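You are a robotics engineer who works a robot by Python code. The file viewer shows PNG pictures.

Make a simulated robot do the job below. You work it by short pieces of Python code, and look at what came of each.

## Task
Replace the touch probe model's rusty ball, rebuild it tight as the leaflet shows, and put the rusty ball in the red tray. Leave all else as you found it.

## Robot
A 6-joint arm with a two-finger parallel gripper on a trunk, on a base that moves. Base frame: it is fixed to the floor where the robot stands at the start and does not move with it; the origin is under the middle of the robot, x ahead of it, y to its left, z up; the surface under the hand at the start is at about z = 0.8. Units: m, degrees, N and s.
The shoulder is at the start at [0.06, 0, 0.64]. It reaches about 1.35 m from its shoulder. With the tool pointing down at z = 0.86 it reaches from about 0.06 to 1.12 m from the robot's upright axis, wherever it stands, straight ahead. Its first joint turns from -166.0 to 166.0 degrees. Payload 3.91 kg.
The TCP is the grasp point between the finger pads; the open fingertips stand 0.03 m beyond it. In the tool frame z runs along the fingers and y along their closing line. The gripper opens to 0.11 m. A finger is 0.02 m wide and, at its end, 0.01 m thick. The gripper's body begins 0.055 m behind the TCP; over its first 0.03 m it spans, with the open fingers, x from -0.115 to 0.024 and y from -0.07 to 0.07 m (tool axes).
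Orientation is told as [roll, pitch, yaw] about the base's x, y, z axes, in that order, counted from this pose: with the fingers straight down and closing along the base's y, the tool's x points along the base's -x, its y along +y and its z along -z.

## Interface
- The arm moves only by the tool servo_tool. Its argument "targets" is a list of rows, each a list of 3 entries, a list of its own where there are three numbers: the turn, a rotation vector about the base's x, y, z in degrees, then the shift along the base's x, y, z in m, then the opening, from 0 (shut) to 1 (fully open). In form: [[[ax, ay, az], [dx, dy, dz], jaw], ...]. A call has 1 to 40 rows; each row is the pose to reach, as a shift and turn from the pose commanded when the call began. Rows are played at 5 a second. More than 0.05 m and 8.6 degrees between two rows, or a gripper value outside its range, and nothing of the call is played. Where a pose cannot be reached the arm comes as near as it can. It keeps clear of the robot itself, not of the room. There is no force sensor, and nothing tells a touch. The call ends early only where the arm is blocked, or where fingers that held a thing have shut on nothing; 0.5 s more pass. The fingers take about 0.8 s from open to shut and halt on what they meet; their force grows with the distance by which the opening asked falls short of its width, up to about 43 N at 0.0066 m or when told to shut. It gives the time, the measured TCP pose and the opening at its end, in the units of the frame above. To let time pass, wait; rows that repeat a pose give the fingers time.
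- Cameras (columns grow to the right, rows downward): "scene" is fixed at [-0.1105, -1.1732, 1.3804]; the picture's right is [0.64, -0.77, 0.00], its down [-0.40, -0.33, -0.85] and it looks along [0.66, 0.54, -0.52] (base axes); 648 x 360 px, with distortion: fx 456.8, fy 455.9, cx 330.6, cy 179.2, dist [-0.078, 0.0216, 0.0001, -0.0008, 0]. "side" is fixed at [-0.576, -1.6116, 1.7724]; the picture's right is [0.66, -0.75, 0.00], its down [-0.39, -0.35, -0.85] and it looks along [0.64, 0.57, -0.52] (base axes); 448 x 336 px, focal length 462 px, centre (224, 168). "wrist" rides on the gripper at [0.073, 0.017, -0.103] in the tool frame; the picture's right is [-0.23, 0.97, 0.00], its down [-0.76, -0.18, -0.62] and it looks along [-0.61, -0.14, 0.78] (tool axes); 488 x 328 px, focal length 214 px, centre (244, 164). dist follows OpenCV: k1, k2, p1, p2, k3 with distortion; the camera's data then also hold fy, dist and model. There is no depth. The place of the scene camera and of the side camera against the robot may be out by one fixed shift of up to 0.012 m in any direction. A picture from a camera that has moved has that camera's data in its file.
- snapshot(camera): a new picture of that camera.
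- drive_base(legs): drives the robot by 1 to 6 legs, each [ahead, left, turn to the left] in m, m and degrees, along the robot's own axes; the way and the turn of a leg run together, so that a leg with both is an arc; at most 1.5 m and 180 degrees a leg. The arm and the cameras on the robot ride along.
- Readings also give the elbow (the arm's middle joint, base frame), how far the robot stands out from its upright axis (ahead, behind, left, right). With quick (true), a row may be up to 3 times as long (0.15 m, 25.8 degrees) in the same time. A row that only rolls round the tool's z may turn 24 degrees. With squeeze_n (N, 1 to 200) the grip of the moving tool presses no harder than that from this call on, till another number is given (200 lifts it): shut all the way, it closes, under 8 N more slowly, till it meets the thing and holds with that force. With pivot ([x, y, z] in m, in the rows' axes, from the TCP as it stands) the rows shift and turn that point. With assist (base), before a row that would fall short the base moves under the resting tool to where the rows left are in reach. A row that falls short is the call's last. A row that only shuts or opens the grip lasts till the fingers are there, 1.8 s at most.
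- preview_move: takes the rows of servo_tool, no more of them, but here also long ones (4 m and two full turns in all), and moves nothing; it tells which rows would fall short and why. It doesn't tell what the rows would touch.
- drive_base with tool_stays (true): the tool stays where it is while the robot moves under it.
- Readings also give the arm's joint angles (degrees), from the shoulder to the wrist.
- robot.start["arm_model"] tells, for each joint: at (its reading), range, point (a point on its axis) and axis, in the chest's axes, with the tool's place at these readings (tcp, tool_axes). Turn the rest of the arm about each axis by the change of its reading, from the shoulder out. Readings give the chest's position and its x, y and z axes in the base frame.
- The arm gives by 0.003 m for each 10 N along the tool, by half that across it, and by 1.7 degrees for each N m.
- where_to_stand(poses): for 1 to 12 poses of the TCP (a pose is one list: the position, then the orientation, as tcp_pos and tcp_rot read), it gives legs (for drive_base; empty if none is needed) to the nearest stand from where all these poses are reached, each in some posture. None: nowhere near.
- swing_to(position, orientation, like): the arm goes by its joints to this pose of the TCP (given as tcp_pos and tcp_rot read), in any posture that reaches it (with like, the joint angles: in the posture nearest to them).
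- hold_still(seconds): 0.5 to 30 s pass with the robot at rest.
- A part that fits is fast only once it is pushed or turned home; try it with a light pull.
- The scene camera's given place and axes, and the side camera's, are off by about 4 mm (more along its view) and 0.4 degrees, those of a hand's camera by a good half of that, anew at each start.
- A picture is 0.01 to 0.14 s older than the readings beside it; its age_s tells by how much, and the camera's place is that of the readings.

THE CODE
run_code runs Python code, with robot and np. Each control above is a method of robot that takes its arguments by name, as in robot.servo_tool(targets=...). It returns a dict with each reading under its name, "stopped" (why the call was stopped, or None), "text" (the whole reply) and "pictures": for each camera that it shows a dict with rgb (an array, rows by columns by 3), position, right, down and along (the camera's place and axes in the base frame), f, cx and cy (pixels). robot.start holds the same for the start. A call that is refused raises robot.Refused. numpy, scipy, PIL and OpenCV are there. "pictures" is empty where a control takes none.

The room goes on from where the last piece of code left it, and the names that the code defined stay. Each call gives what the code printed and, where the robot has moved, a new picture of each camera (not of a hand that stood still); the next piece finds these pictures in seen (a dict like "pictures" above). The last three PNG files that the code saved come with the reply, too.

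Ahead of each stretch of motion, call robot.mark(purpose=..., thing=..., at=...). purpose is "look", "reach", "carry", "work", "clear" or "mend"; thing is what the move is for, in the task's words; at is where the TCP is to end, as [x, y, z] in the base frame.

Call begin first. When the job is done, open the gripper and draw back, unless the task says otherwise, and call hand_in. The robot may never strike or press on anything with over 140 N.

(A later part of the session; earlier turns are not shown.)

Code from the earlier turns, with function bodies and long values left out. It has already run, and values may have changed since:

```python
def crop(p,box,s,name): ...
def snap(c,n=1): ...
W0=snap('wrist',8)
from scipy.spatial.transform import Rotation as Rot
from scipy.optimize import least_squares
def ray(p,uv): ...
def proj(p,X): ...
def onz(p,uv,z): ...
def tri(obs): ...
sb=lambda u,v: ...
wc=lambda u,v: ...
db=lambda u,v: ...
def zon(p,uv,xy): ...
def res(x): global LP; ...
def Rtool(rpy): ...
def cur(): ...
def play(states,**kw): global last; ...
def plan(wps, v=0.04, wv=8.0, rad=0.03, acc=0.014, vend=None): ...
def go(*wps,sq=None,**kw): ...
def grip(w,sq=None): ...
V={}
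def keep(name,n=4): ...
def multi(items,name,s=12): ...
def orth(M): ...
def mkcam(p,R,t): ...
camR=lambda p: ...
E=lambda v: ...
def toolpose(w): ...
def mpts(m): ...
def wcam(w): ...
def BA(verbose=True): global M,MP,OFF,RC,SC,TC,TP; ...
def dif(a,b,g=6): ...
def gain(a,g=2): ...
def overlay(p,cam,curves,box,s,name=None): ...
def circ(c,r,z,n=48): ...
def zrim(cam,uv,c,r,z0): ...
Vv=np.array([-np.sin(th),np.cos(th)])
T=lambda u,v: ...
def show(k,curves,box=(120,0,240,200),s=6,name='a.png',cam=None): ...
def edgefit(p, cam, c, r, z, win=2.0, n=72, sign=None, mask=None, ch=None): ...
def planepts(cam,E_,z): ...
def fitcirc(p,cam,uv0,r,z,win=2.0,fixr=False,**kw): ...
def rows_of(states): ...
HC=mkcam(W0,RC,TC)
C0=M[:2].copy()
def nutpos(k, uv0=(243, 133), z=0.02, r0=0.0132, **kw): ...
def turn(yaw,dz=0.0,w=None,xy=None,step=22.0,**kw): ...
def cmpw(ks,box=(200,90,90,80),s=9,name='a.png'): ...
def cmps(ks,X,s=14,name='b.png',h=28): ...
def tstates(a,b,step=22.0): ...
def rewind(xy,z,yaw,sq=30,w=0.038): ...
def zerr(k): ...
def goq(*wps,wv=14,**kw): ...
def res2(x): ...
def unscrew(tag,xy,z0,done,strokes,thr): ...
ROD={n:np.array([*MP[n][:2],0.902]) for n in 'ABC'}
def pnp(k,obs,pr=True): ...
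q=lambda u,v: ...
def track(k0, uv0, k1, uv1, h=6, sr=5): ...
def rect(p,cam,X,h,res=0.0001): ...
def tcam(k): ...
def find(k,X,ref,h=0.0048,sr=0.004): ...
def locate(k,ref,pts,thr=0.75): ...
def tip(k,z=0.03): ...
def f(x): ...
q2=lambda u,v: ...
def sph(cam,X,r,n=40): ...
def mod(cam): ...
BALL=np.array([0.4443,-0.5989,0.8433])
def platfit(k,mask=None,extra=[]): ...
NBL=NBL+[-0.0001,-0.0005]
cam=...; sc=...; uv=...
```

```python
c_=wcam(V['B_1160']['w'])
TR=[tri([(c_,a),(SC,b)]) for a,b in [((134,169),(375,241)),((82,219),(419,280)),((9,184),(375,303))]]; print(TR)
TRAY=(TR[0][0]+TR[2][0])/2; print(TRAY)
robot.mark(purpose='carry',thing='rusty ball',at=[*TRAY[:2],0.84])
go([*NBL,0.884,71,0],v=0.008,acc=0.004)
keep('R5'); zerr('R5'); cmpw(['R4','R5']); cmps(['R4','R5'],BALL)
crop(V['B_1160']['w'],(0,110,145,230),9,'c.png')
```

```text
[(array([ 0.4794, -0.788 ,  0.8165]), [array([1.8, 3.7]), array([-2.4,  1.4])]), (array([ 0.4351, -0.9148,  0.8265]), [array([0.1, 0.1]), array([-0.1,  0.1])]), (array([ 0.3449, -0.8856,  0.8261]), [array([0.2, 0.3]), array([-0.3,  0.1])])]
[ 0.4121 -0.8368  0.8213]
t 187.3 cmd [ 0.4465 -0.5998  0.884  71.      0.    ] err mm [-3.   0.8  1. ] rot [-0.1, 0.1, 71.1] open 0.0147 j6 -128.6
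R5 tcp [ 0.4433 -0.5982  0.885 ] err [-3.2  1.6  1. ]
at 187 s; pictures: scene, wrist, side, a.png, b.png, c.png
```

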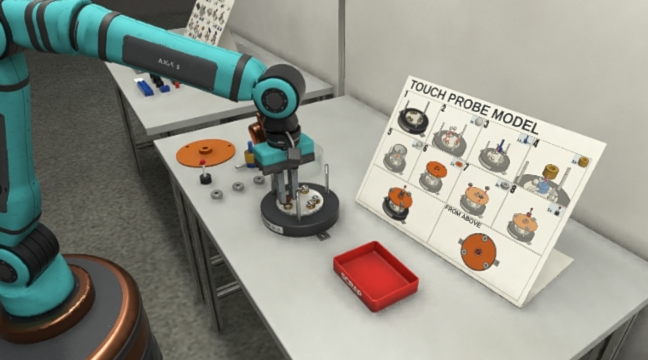

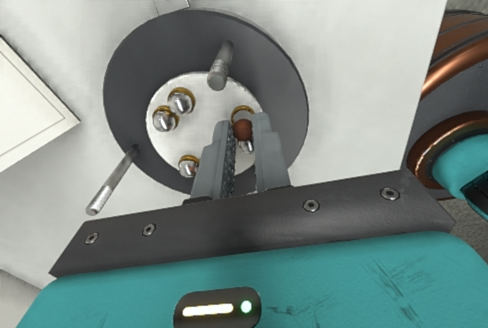

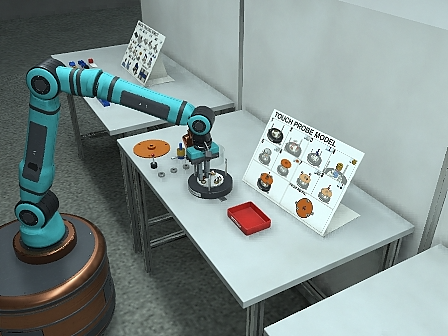

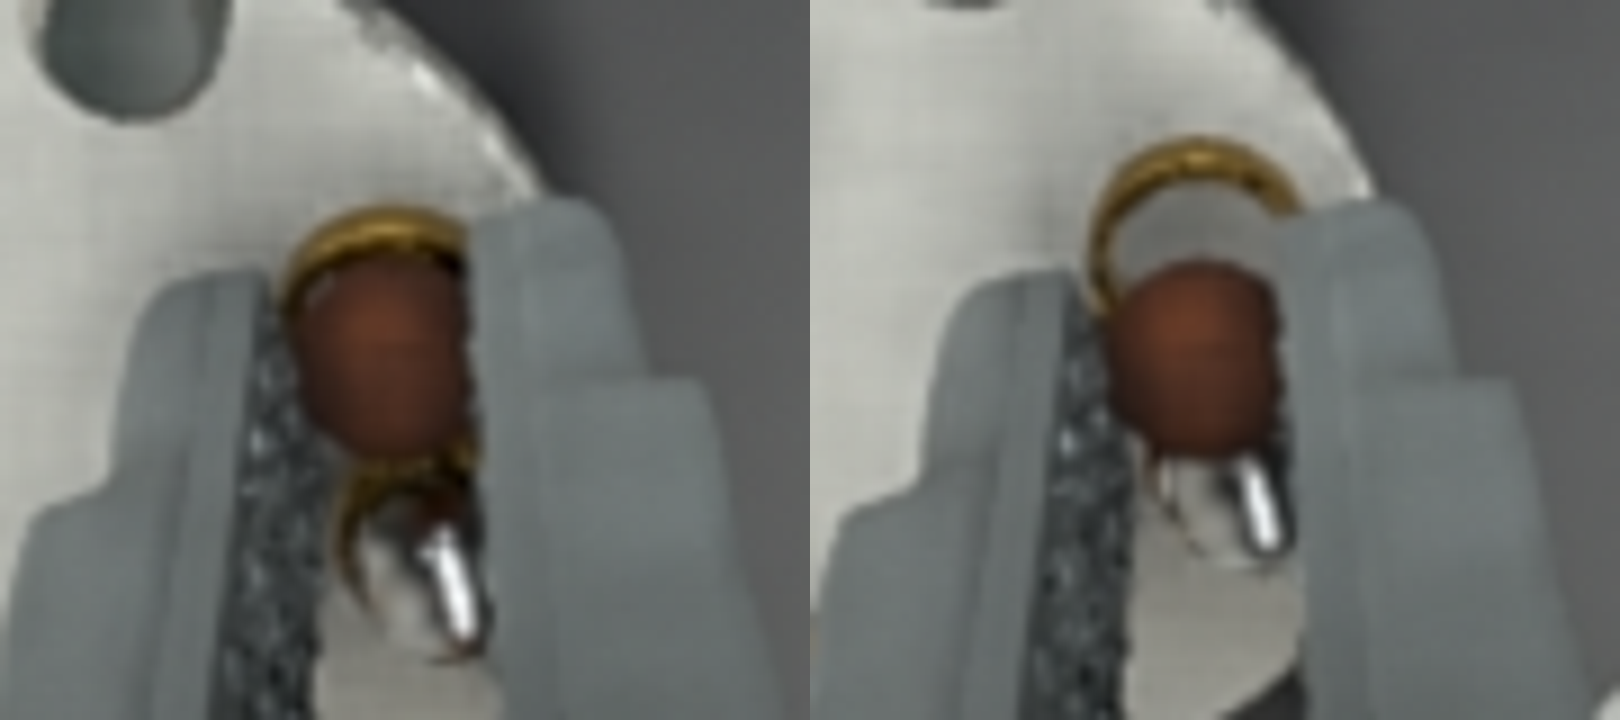

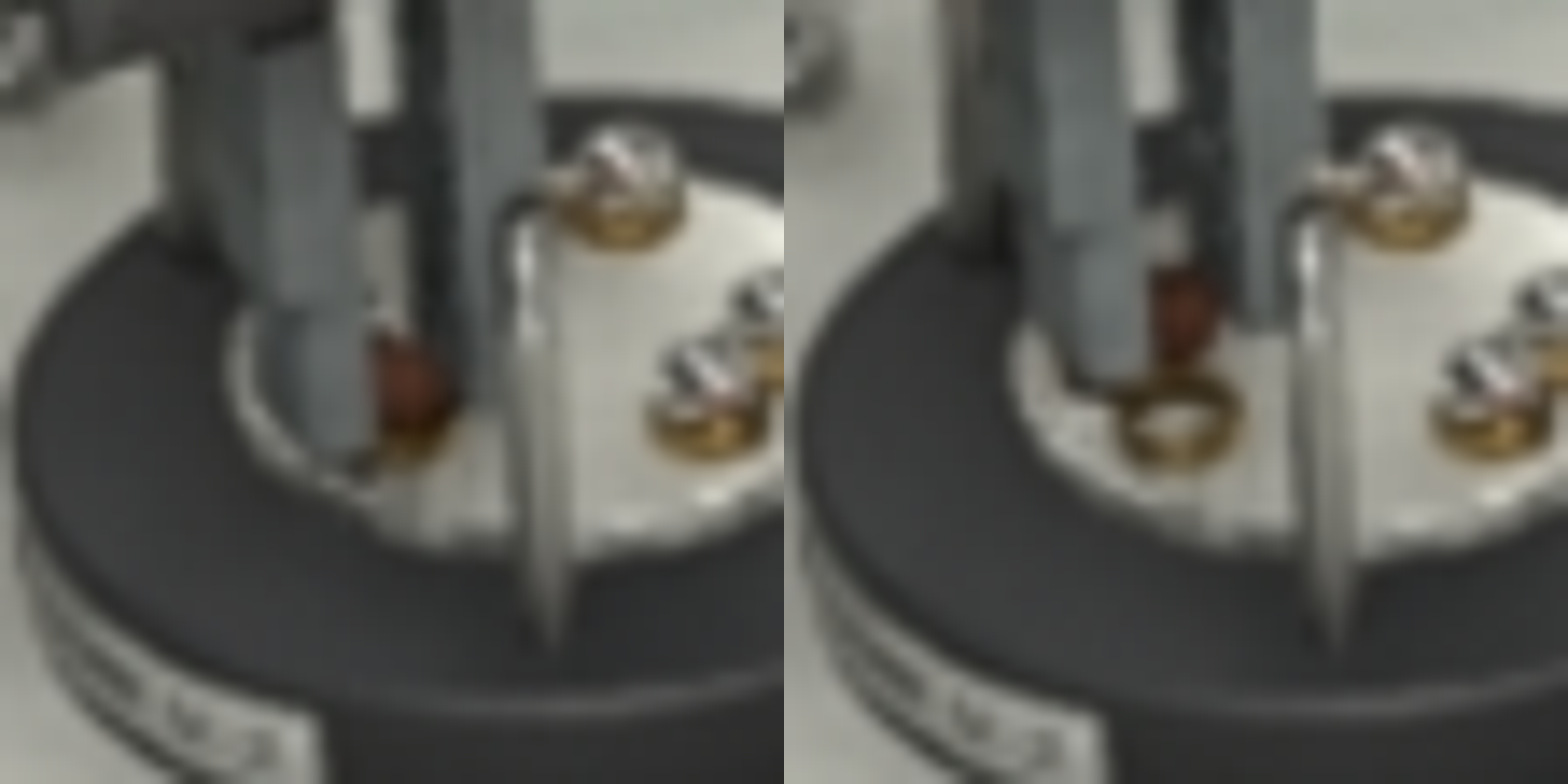

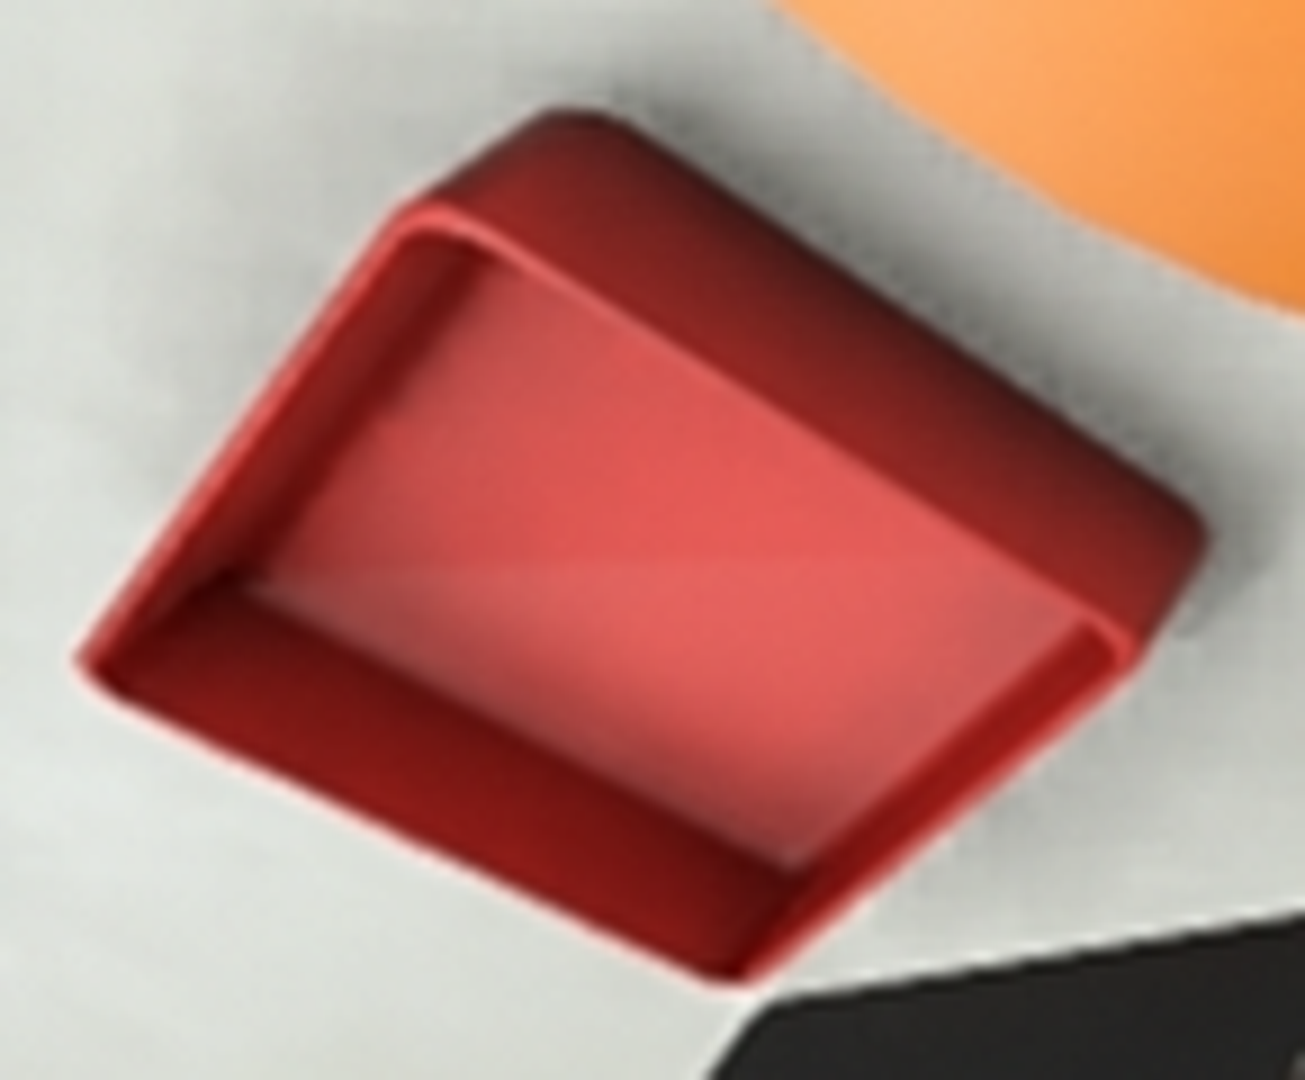

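```python
x,y=0.4125,-0.841
go([*NBL,0.968,71,0],[x,y,0.955,71,0],[x,y,0.838,71,0],rad=[0.02,0.05],acc=0.009,v=0.035,vend=0.005)
keep('R6'); zerr('R6')
robot.mark(purpose='clear',thing='rusty ball',at=[x,y,0.9])
grip(0.03); keep('R7'); cmpw(['R6','R7'],name='b.png')
SP=np.array([0.6969,-0.3591,0.8201]); NS=SP[:2]+[0.0024,-0.0016]
robot.mark(purpose='reach',thing='spare ball',at=[*SP[:2],0.848])
go([x,y,0.975,71,0.03],[*NS,0.96,71,0.03],[*NS,0.868,71,0.03],rad=[0.05,0.045],v=0.045,vend=0.007)
keep('S1'); zerr('S1'); cam=wcam(V['S1']['w']); show('S1',[sph(cam,SP,0.008)],(170,60,150,110),10); cmps(['S1'],SP,18,'c.png')
```

```text
t 191.2 cmd [ 0.4125 -0.841   0.838  71.      0.    ] err mm [-3.2  3.2  1.9] rot [-0.1, 0.1, 71.1] open 0.0147 j6 -138.6
R6 tcp [ 0.4098 -0.8384  0.8393] err [-2.7  2.6  1.3]
t 191.7 cmd [ 0.4125 -0.841   0.838  71.      0.03  ] err mm [-1.9  1.4  0.1] rot [0.0, 0.0, 71.1] open 0.0295 j6 -138.6
t 196.6 cmd [ 0.6993 -0.3607  0.868  71.      0.03  ] err mm [-4.7 -0.3  2. ] rot [-0.1, 0.1, 71.1] open 0.0295 j6 -100.7
S1 tcp [ 0.695  -0.3609  0.8702] err [-4.3 -0.2  2.2]
at 197 s; pictures: scene, wrist, side, b.png, a.png, c.png
```

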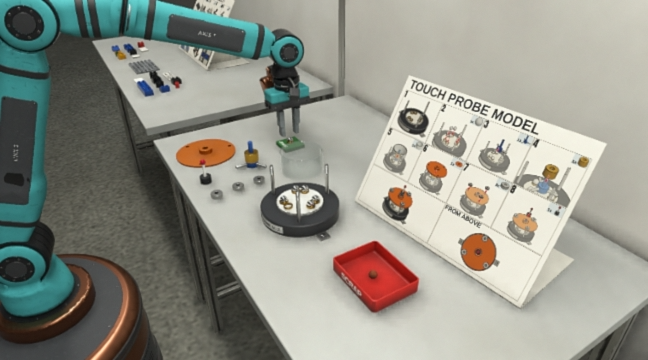

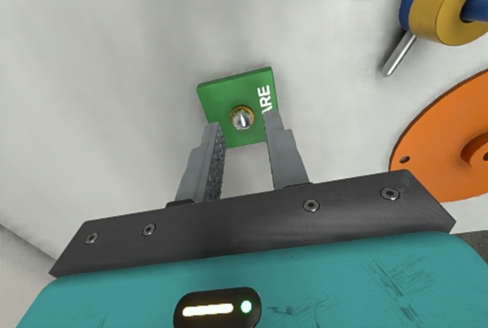

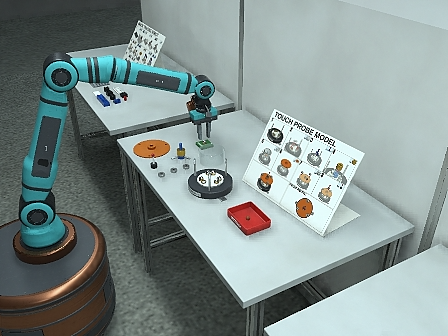

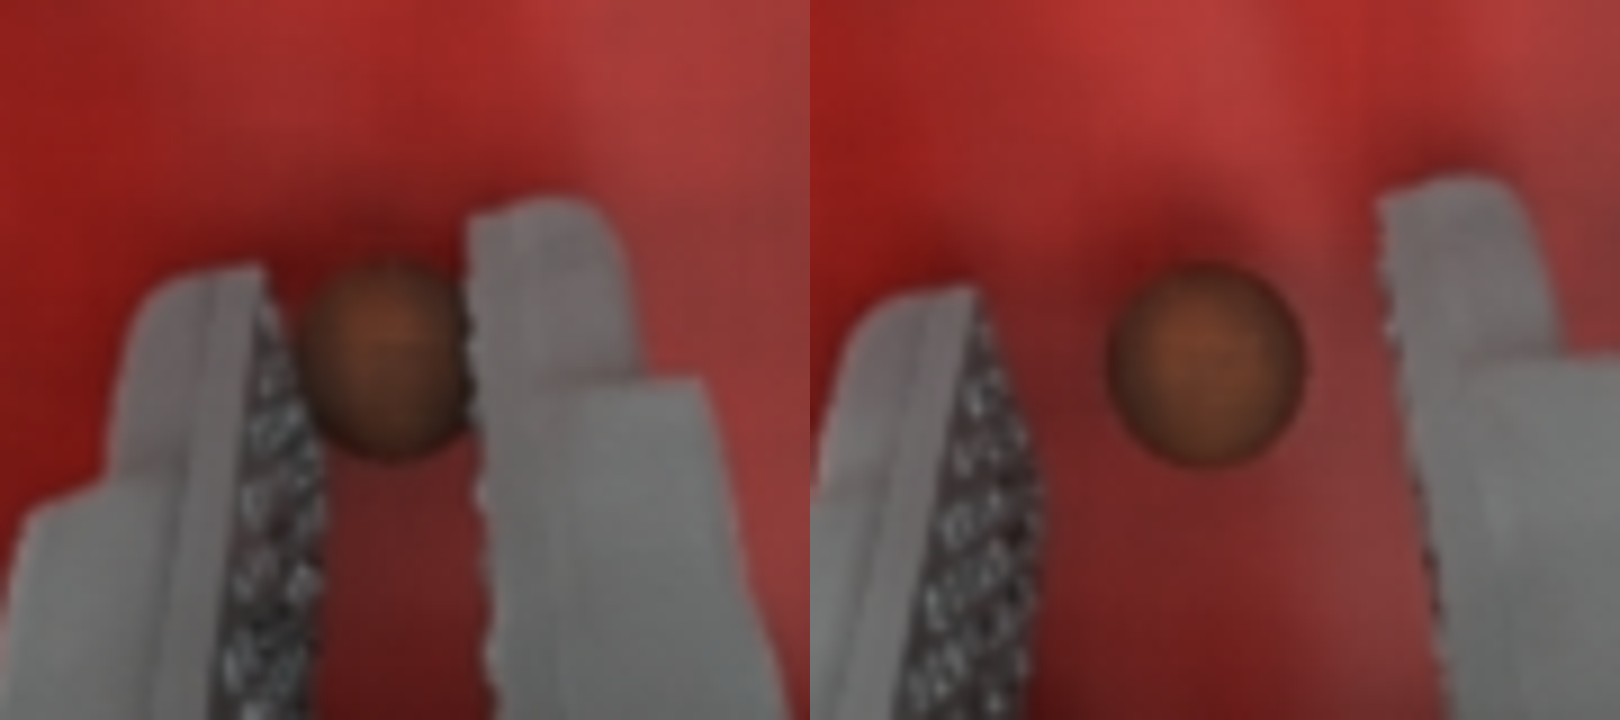

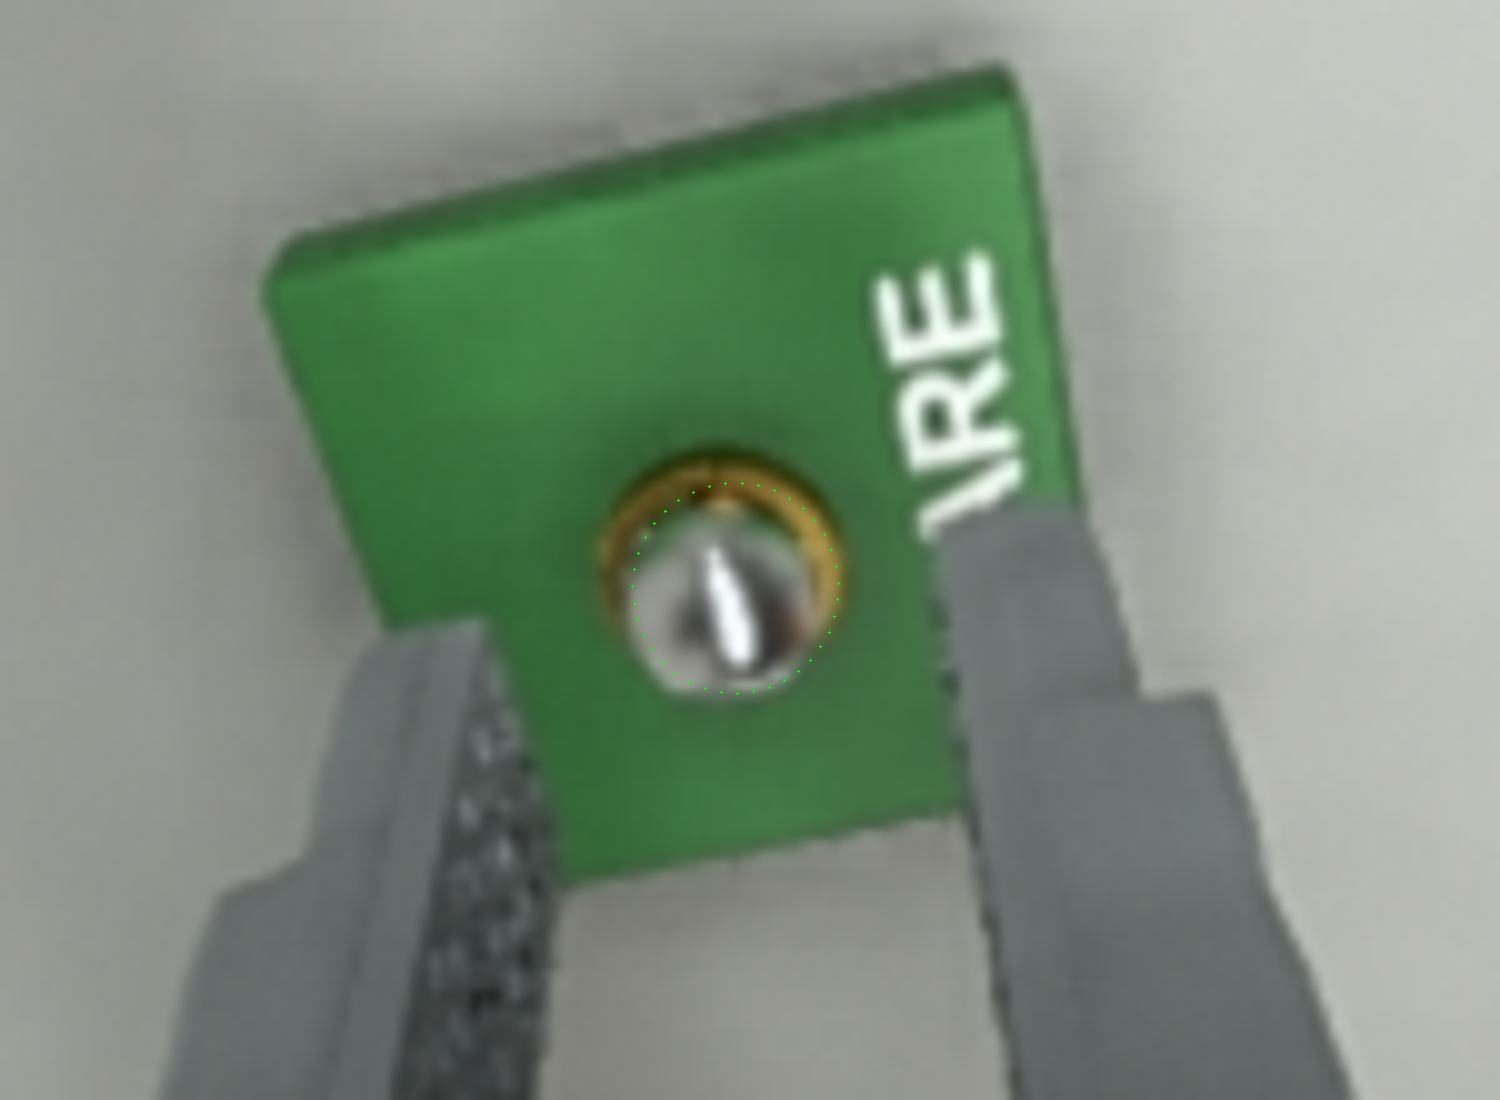

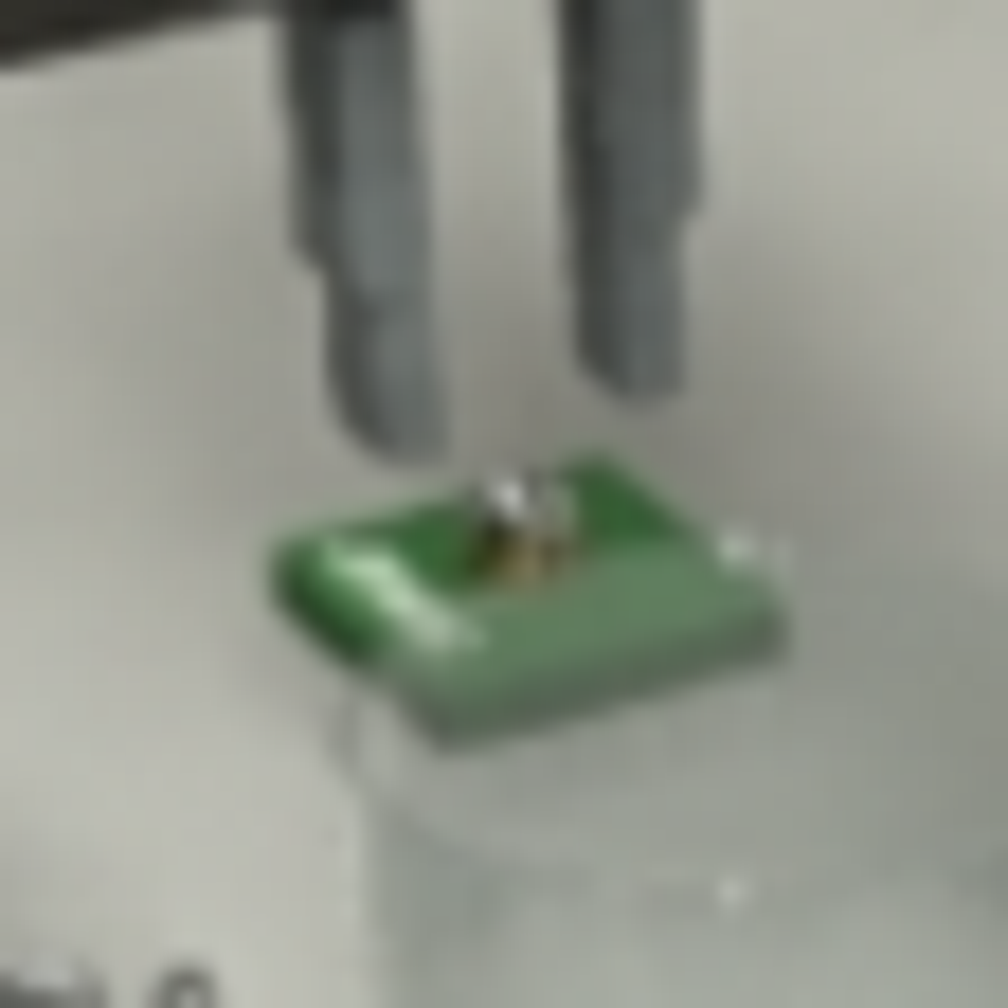

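```python
def acam(k):
    w=V[k]['w']; R,t=toolpose(w); t=(t+w['tcp'])/2; R=Rot.from_matrix([R,Rtool(w['rot'])]).mean().as_matrix(); return mkcam(w,R@RC,t+R@TC),R,t
ks=['T_down','T_down2','T_rel','T_rel2','B1','A6','A8','A_990','A_1320','A_up','S1']
c_,R,t=acam('S1'); TP['S1']=(R,t); X=onz(c_,(170+94.8,60+35.5),0.811); obs=[]
for k in ks:
    uv,sc=find(k,X,'S1',0.008,0.006); print(k,np.round(uv,1),round(float(sc),2))
    if sc>0.7: obs.append((acam(k)[0],uv))
XT,e=tri(obs); print(XT,e)
print(onz(c_,(170+72.3,60+59.8),XT[2]+0.008),tip('S1'))
print(fitcirc(V['S1']['w'],c_,(242.3,117.7),0.0095,XT[2]+0.005,sign=-1,ch=(1,0,0),mask=lambda q:q[1]<123))
ft=np.array([[sx*0.0094,sy*yy,0.03] for sx in(-1,0,1) for sy in(-1,1) for yy in (0.01475,0.019,0.023)])@R.T+t
Xb=onz(c_,(170+72.3,60+59.8),XT[2]+0.008)
overlay(V['S1']['s'],SC,[ft,sph(SC,Xb,0.008)],(268,120,45,40),25,'a.png');
```

```text
T_down [399.6  95.4] 0.97
T_down2 [401.   95.9] 0.97
T_rel [401.3  95.8] 0.97
T_rel2 [381.3  83.7] 0.97
B1 [ 46.  161.7] 0.84
A6 [ 68.8 181.1] 0.81
A8 [ 68.6 180.5] 0.82
A_990 [ 68.3 178.8] 0.82
A_1320 [ 72.  177.7] 0.82
A_up [ 80.2 168.8] 0.81
S1 [264.8  95.6] 1.0
[ 0.6734 -0.3638  0.8117] [array([ 0.3, -0.8]), array([ 0. , -0.9]), array([ 1.2, -0.9]), array([ 0.1, -1.5]), array([-0.1, -0.2]), array([-0.8,  0.1]), array([-1.1, -0.2]), array([-0.2,  0.1]), array([-0.7, -0.3]), array([-0.5, -0.4]), array([ 1.2, -1.1])]
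[ 0.6978 -0.3589  0.8197] [ 0.6951 -0.361   0.8402]
(array([ 0.6984, -0.359 ]), np.float64(0.0098237755665085), array([241.6571, 118.3563]), 45, np.float64(0.06031538185619599))
at 197 s; pictures: a.png
```

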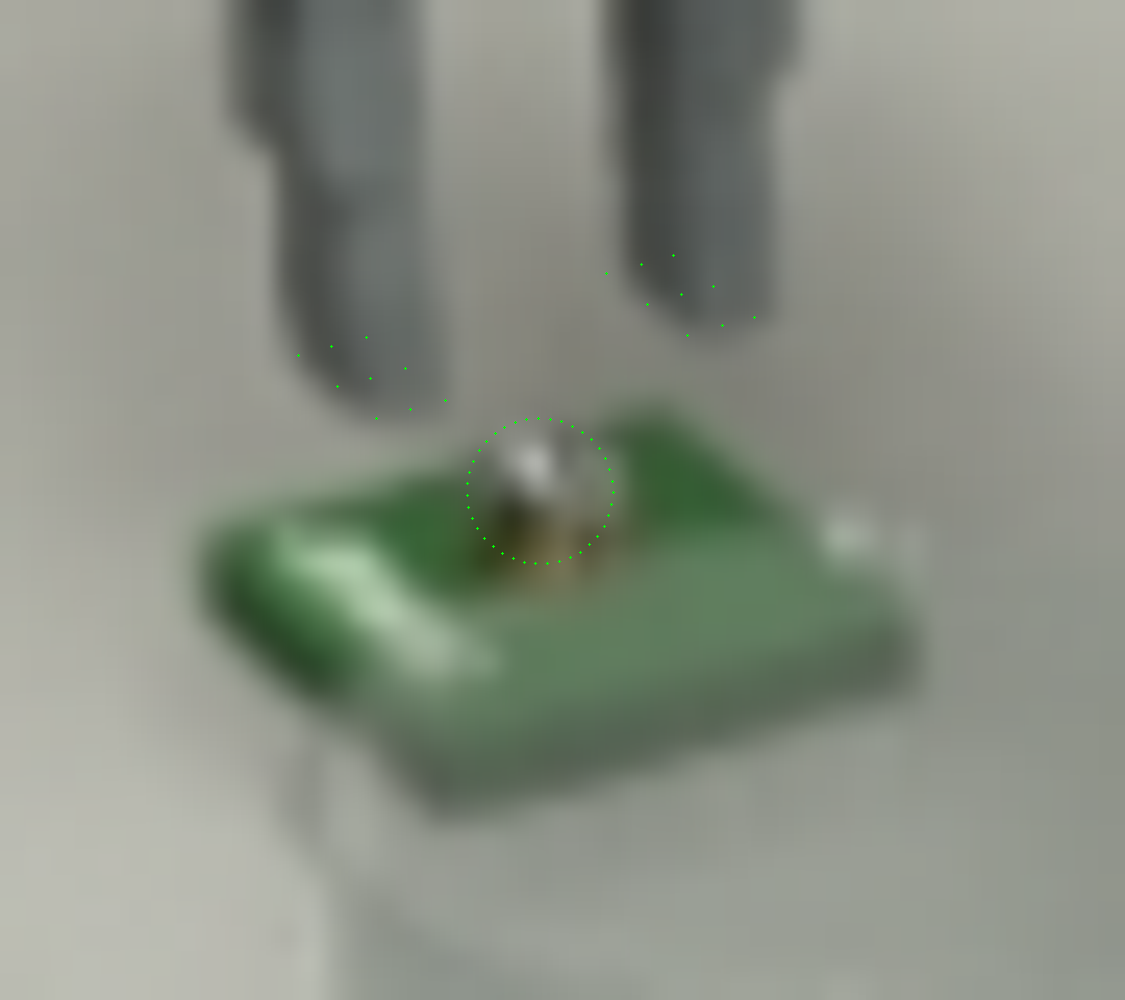

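```python
NS=NS+[0.0025,0.0018]
go([*NS,0.846,71,0.026],v=0.008,acc=0.005)
keep('S2'); zerr('S2'); cmpw(['R2','S2']); cmps(['S2'],SP,18)
for k in ('R2','R3','S2'):
    print(k,fitcirc(V[k]['w'],HC,(243.7,128.5),0.0098,0.03,sign=-1,ch=(1,0,0) if k=='S2' else (1,0,-1),mask=lambda q:q[1]<134))
Xt=XT.copy(); w=V['S2']['w']; c2_,R,t=acam('S2'); TP['S2']=(R,t); print(tip('S2'))
```

```text
t 198.0 cmd [ 0.7018 -0.3589  0.846  71.      0.026 ] err mm [-2.   1.3  3.2] rot [0.0, 0.0, 71.1] open 0.0268 j6 -100.4
S2 tcp [ 0.7001 -0.3573  0.8489] err [-1.7  1.6  2.9]
R2 (array([0.0029, 0.0004]), np.float64(0.008853907442406146), array([243.248 , 125.4964]), 42, np.float64(0.08395189211899637))
R3 (array([0.0018, 0.0007]), np.float64(0.009840959285056145), array([244.0939, 126.7492]), 40, np.float64(0.1000129663509498))
S2 (array([0.0021, 0.0004]), np.float64(0.009640201078856945), array([243.47  , 126.4727]), 50, np.float64(0.09504402402530937))
[ 0.7001 -0.3573  0.8189]
at 198 s; pictures: scene, wrist, side, a.png, b.png
```

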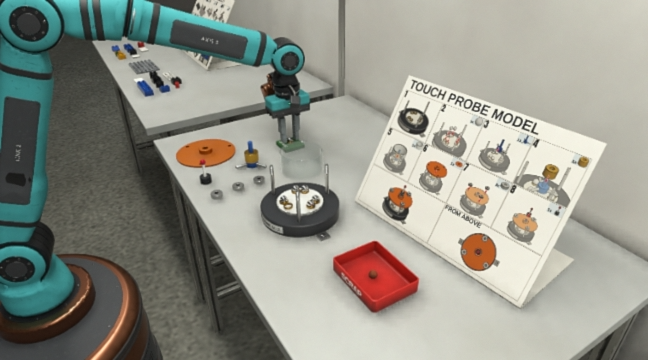

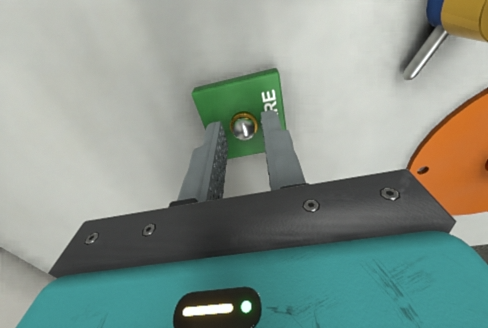

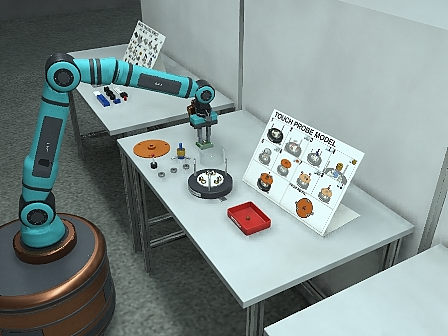

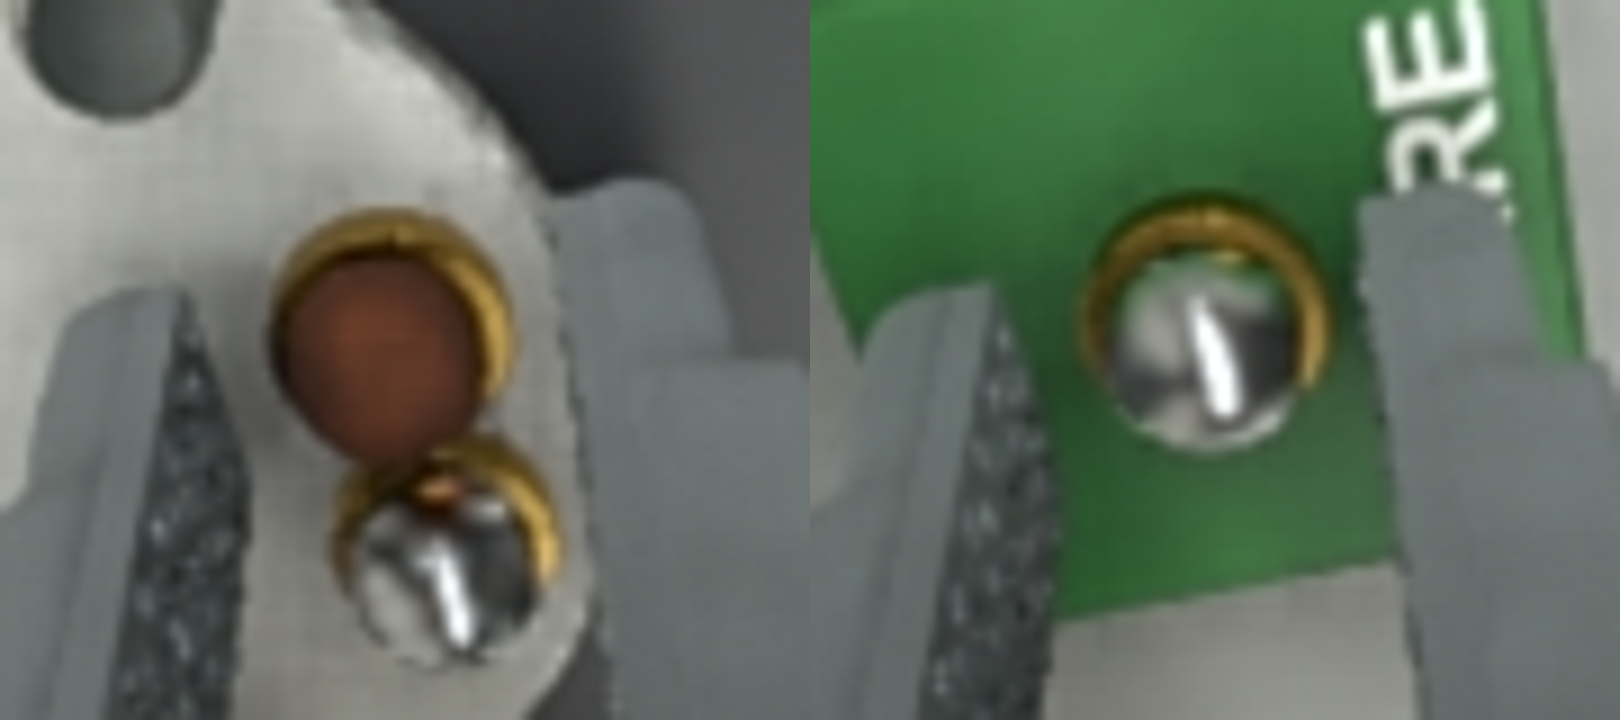

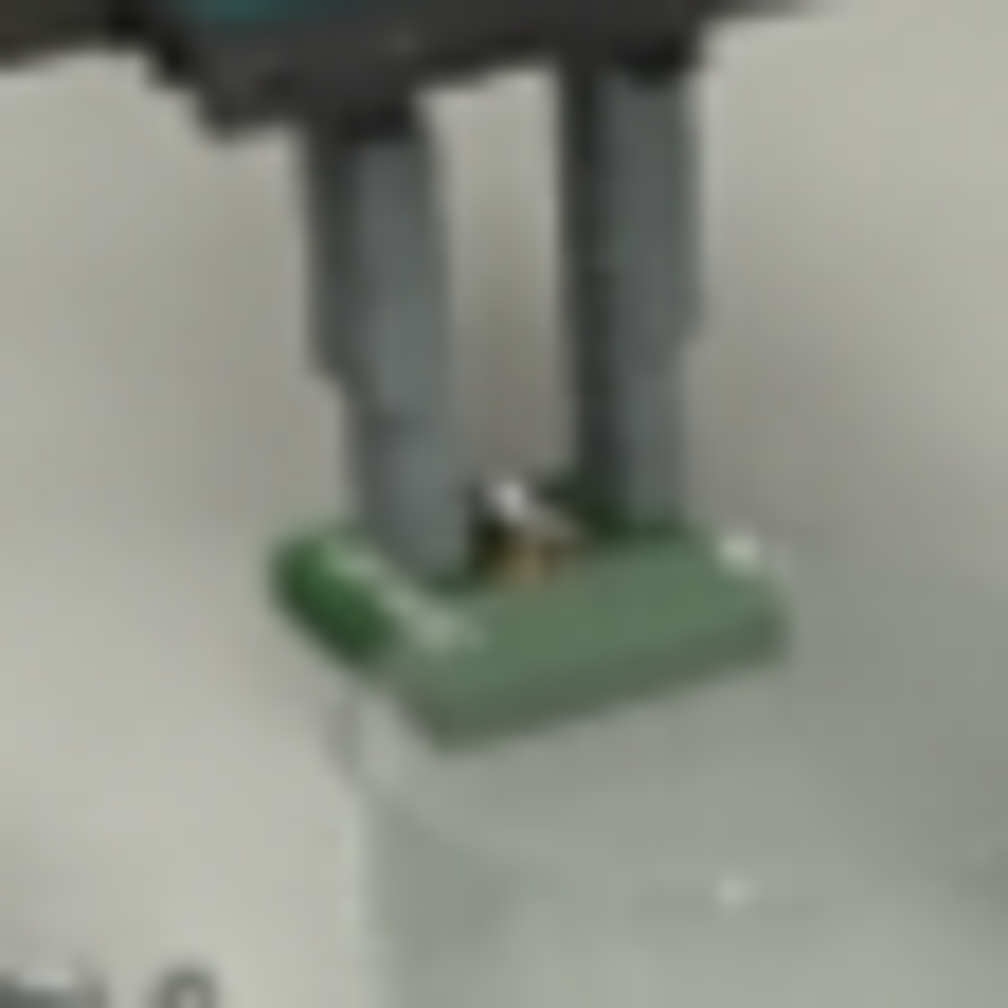

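```python
play([[*NS,0.8454,71,0.026]]); grip(0,sq=15)
keep('S3'); zerr('S3'); ks=['S2','S3']
if 0.0135<last['opening']<0.0165:
    robot.mark(purpose='carry',thing='spare ball',at=[*BALL[:2],0.872])
    go([*NS,0.858,71,0],v=0.008,acc=0.004); keep('S4'); zerr('S4'); ks.append('S4')
cmpw(ks,(215,100,60,60),9)
```

```text
t 198.3 cmd [ 0.7018 -0.3589  0.8454 71.      0.026 ] err mm [-2.   1.4  3.6] rot [0.0, 0.0, 71.1] open 0.0268 j6 -100.4
t 200.0 cmd [ 0.7018 -0.3589  0.8454 71.      0.    ] err mm [-2.6  1.2  2.8] rot [-0.1, 0.1, 71.1] open 0.0147 j6 -100.4
S3 tcp [ 0.6994 -0.3578  0.8472] err [-2.4  1.1  1.8]
t 201.2 cmd [ 0.7018 -0.3589  0.858  71.      0.    ] err mm [-1.8  1.1  3. ] rot [0.0, 0.0, 71.1] open 0.0147 j6 -100.4
S4 tcp [ 0.7001 -0.3573  0.8607] err [-1.7  1.6  2.7]
at 201 s; pictures: scene, wrist, side, a.png
```

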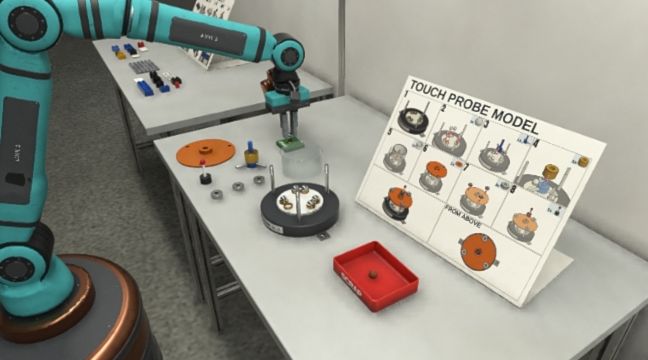

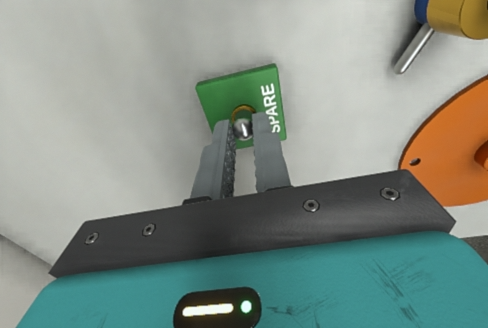

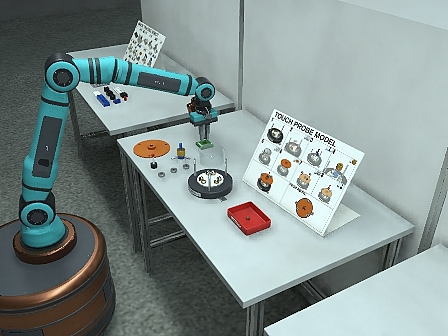

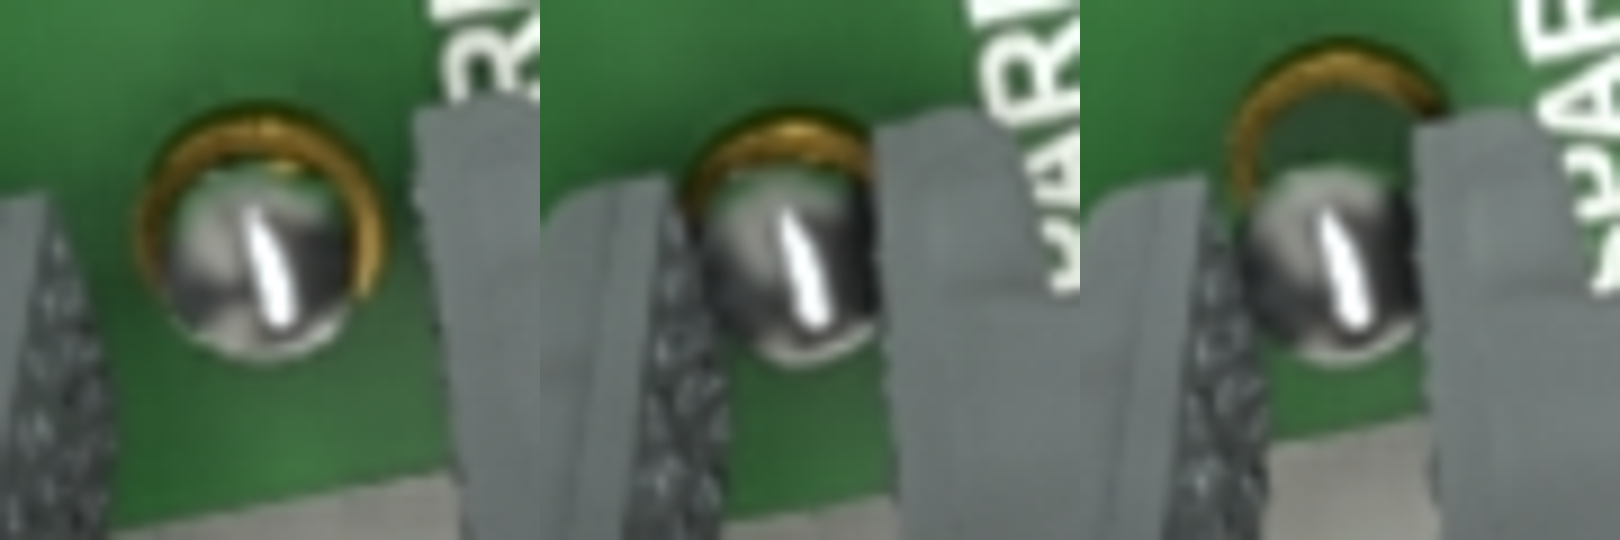

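```python
go([*NS,0.965,71,0],[*NBL,0.972,71,0],[*NBL,0.883,71,0],rad=[0.04,0.02],acc=0.009,v=0.035,vend=0.005)
keep('S5'); zerr('S5'); cmpw(['R5','S5']); cmps(['R5','S5'],BALL)
for k in ('R5','S5'):
    uv,sc=find(k,ROD['C'],'R1',0.0045); cam=platfit(k,extra=[(ROD['C'],uv)])
print(tip('R4'))
```

```text
t 205.8 cmd [ 0.4465 -0.5998  0.883  71.      0.    ] err mm [-1.7  0.7  3.6] rot [0.0, 0.0, 71.1] open 0.0147 j6 -128.5
S5 tcp [ 0.445  -0.5983  0.8863] err [-1.5  1.5  3.3]
R5 tip [ 0.4442 -0.5989  0.8552] tip-cmd [-2.3  0.9  1.2] rpy [-0.17  0.04 71.23] 75
S5 tip [ 0.4453 -0.5985  0.8556] tip-cmd [-1.2  1.3  2.6] rpy [-0.01 -0.13 71.24] 73
[ 0.4447 -0.5989  0.8418]
at 206 s; pictures: scene, wrist, side, a.png, b.png
```

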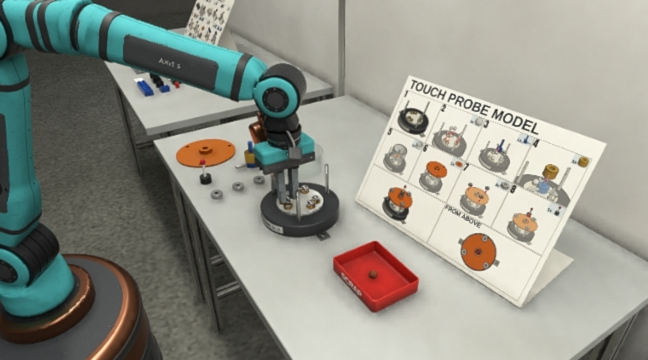

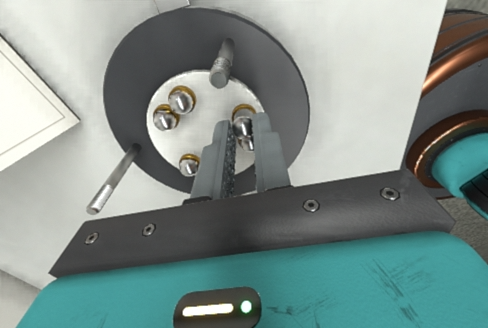

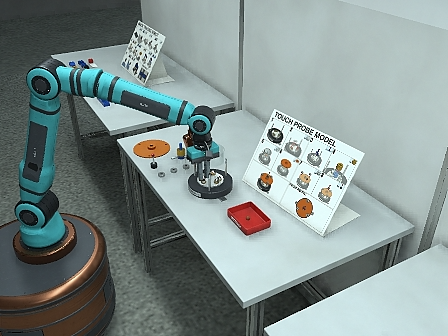

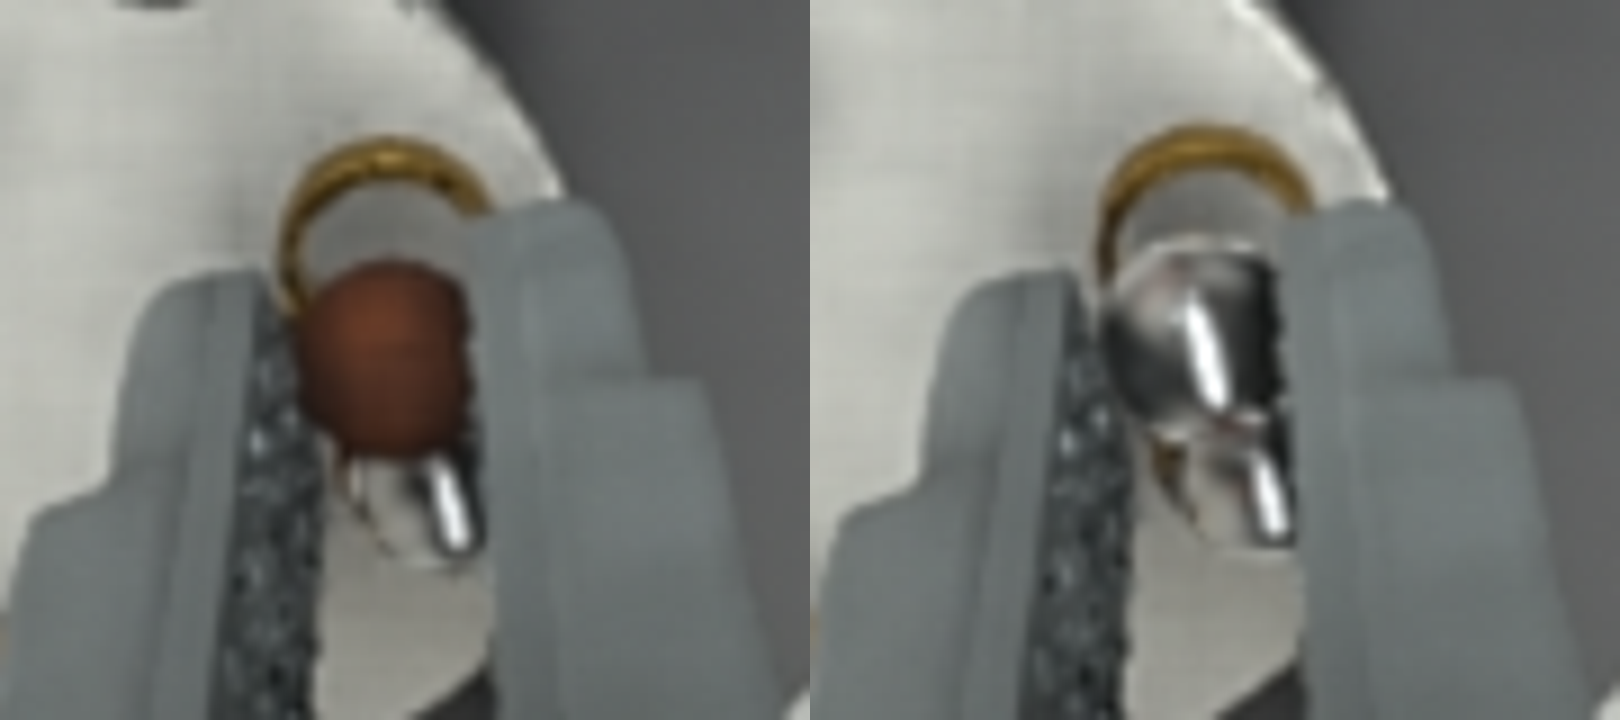

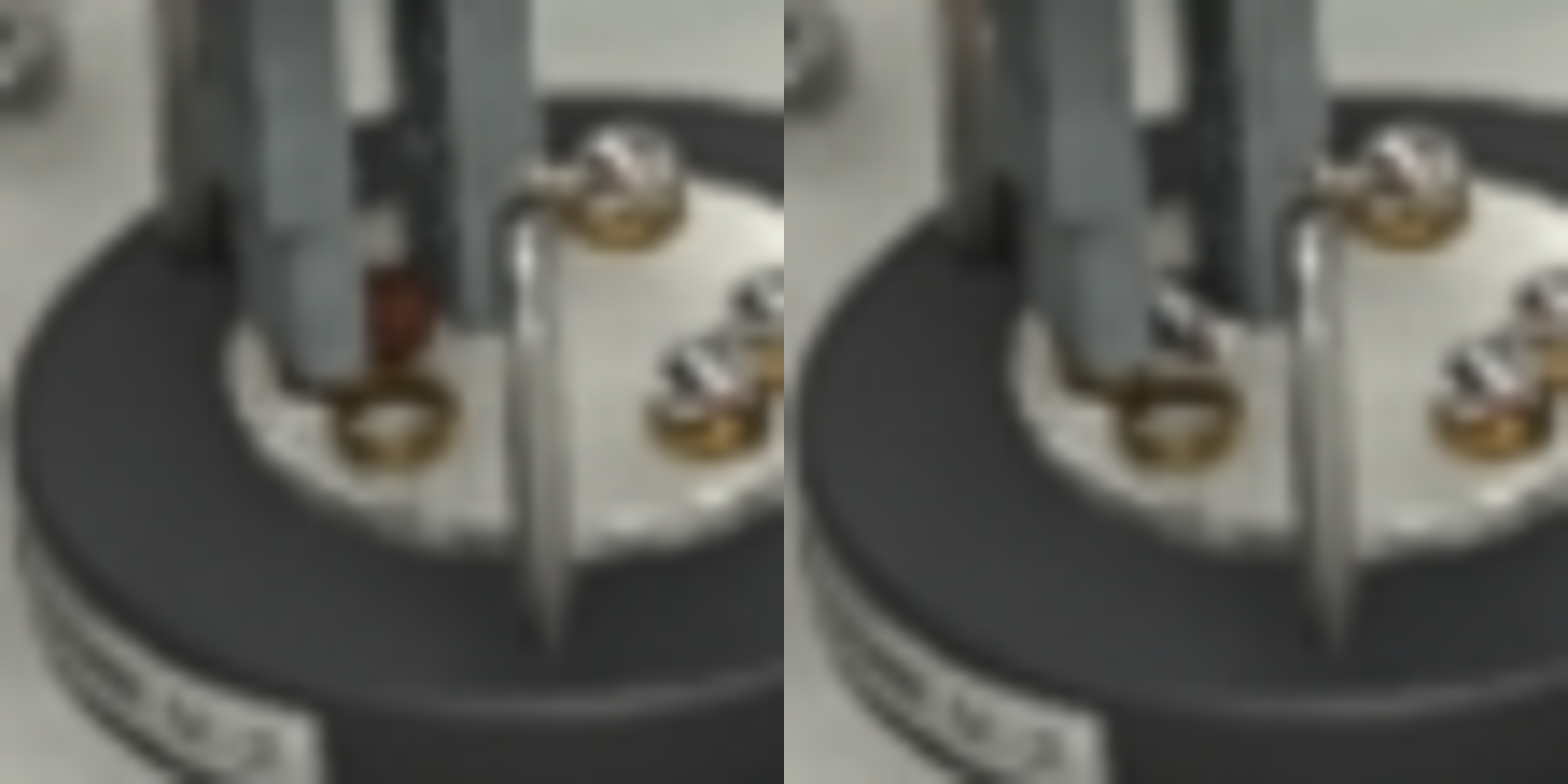

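```python
NB2=NBL+Vv*0.0004
go([*NB2,0.8692,71,0],v=0.005,acc=0.003)
keep('S6'); zerr('S6'); cmpw(['R4','S6']); cmps(['R4','S6'],BALL)
uv,sc=find('S6',ROD['C'],'R2',0.0045); cam=platfit('S6',extra=[(ROD['C'],uv)])
```

```text
t 207.0 cmd [ 0.4466 -0.5994  0.8692 71.      0.    ] err mm [-2.2  1.4  3.7] rot [-0.1, 0.0, 71.1] open 0.0147 j6 -128.5
S6 tcp [ 0.4443 -0.5979  0.8727] err [-2.3  1.5  3.5]
S6 tip [ 0.4455 -0.5979  0.8431] tip-cmd [-1.1  1.5  3.9] rpy [-0.05 -0.04 71.22] 71
at 207 s; pictures: scene, wrist, side, a.png, b.png
```

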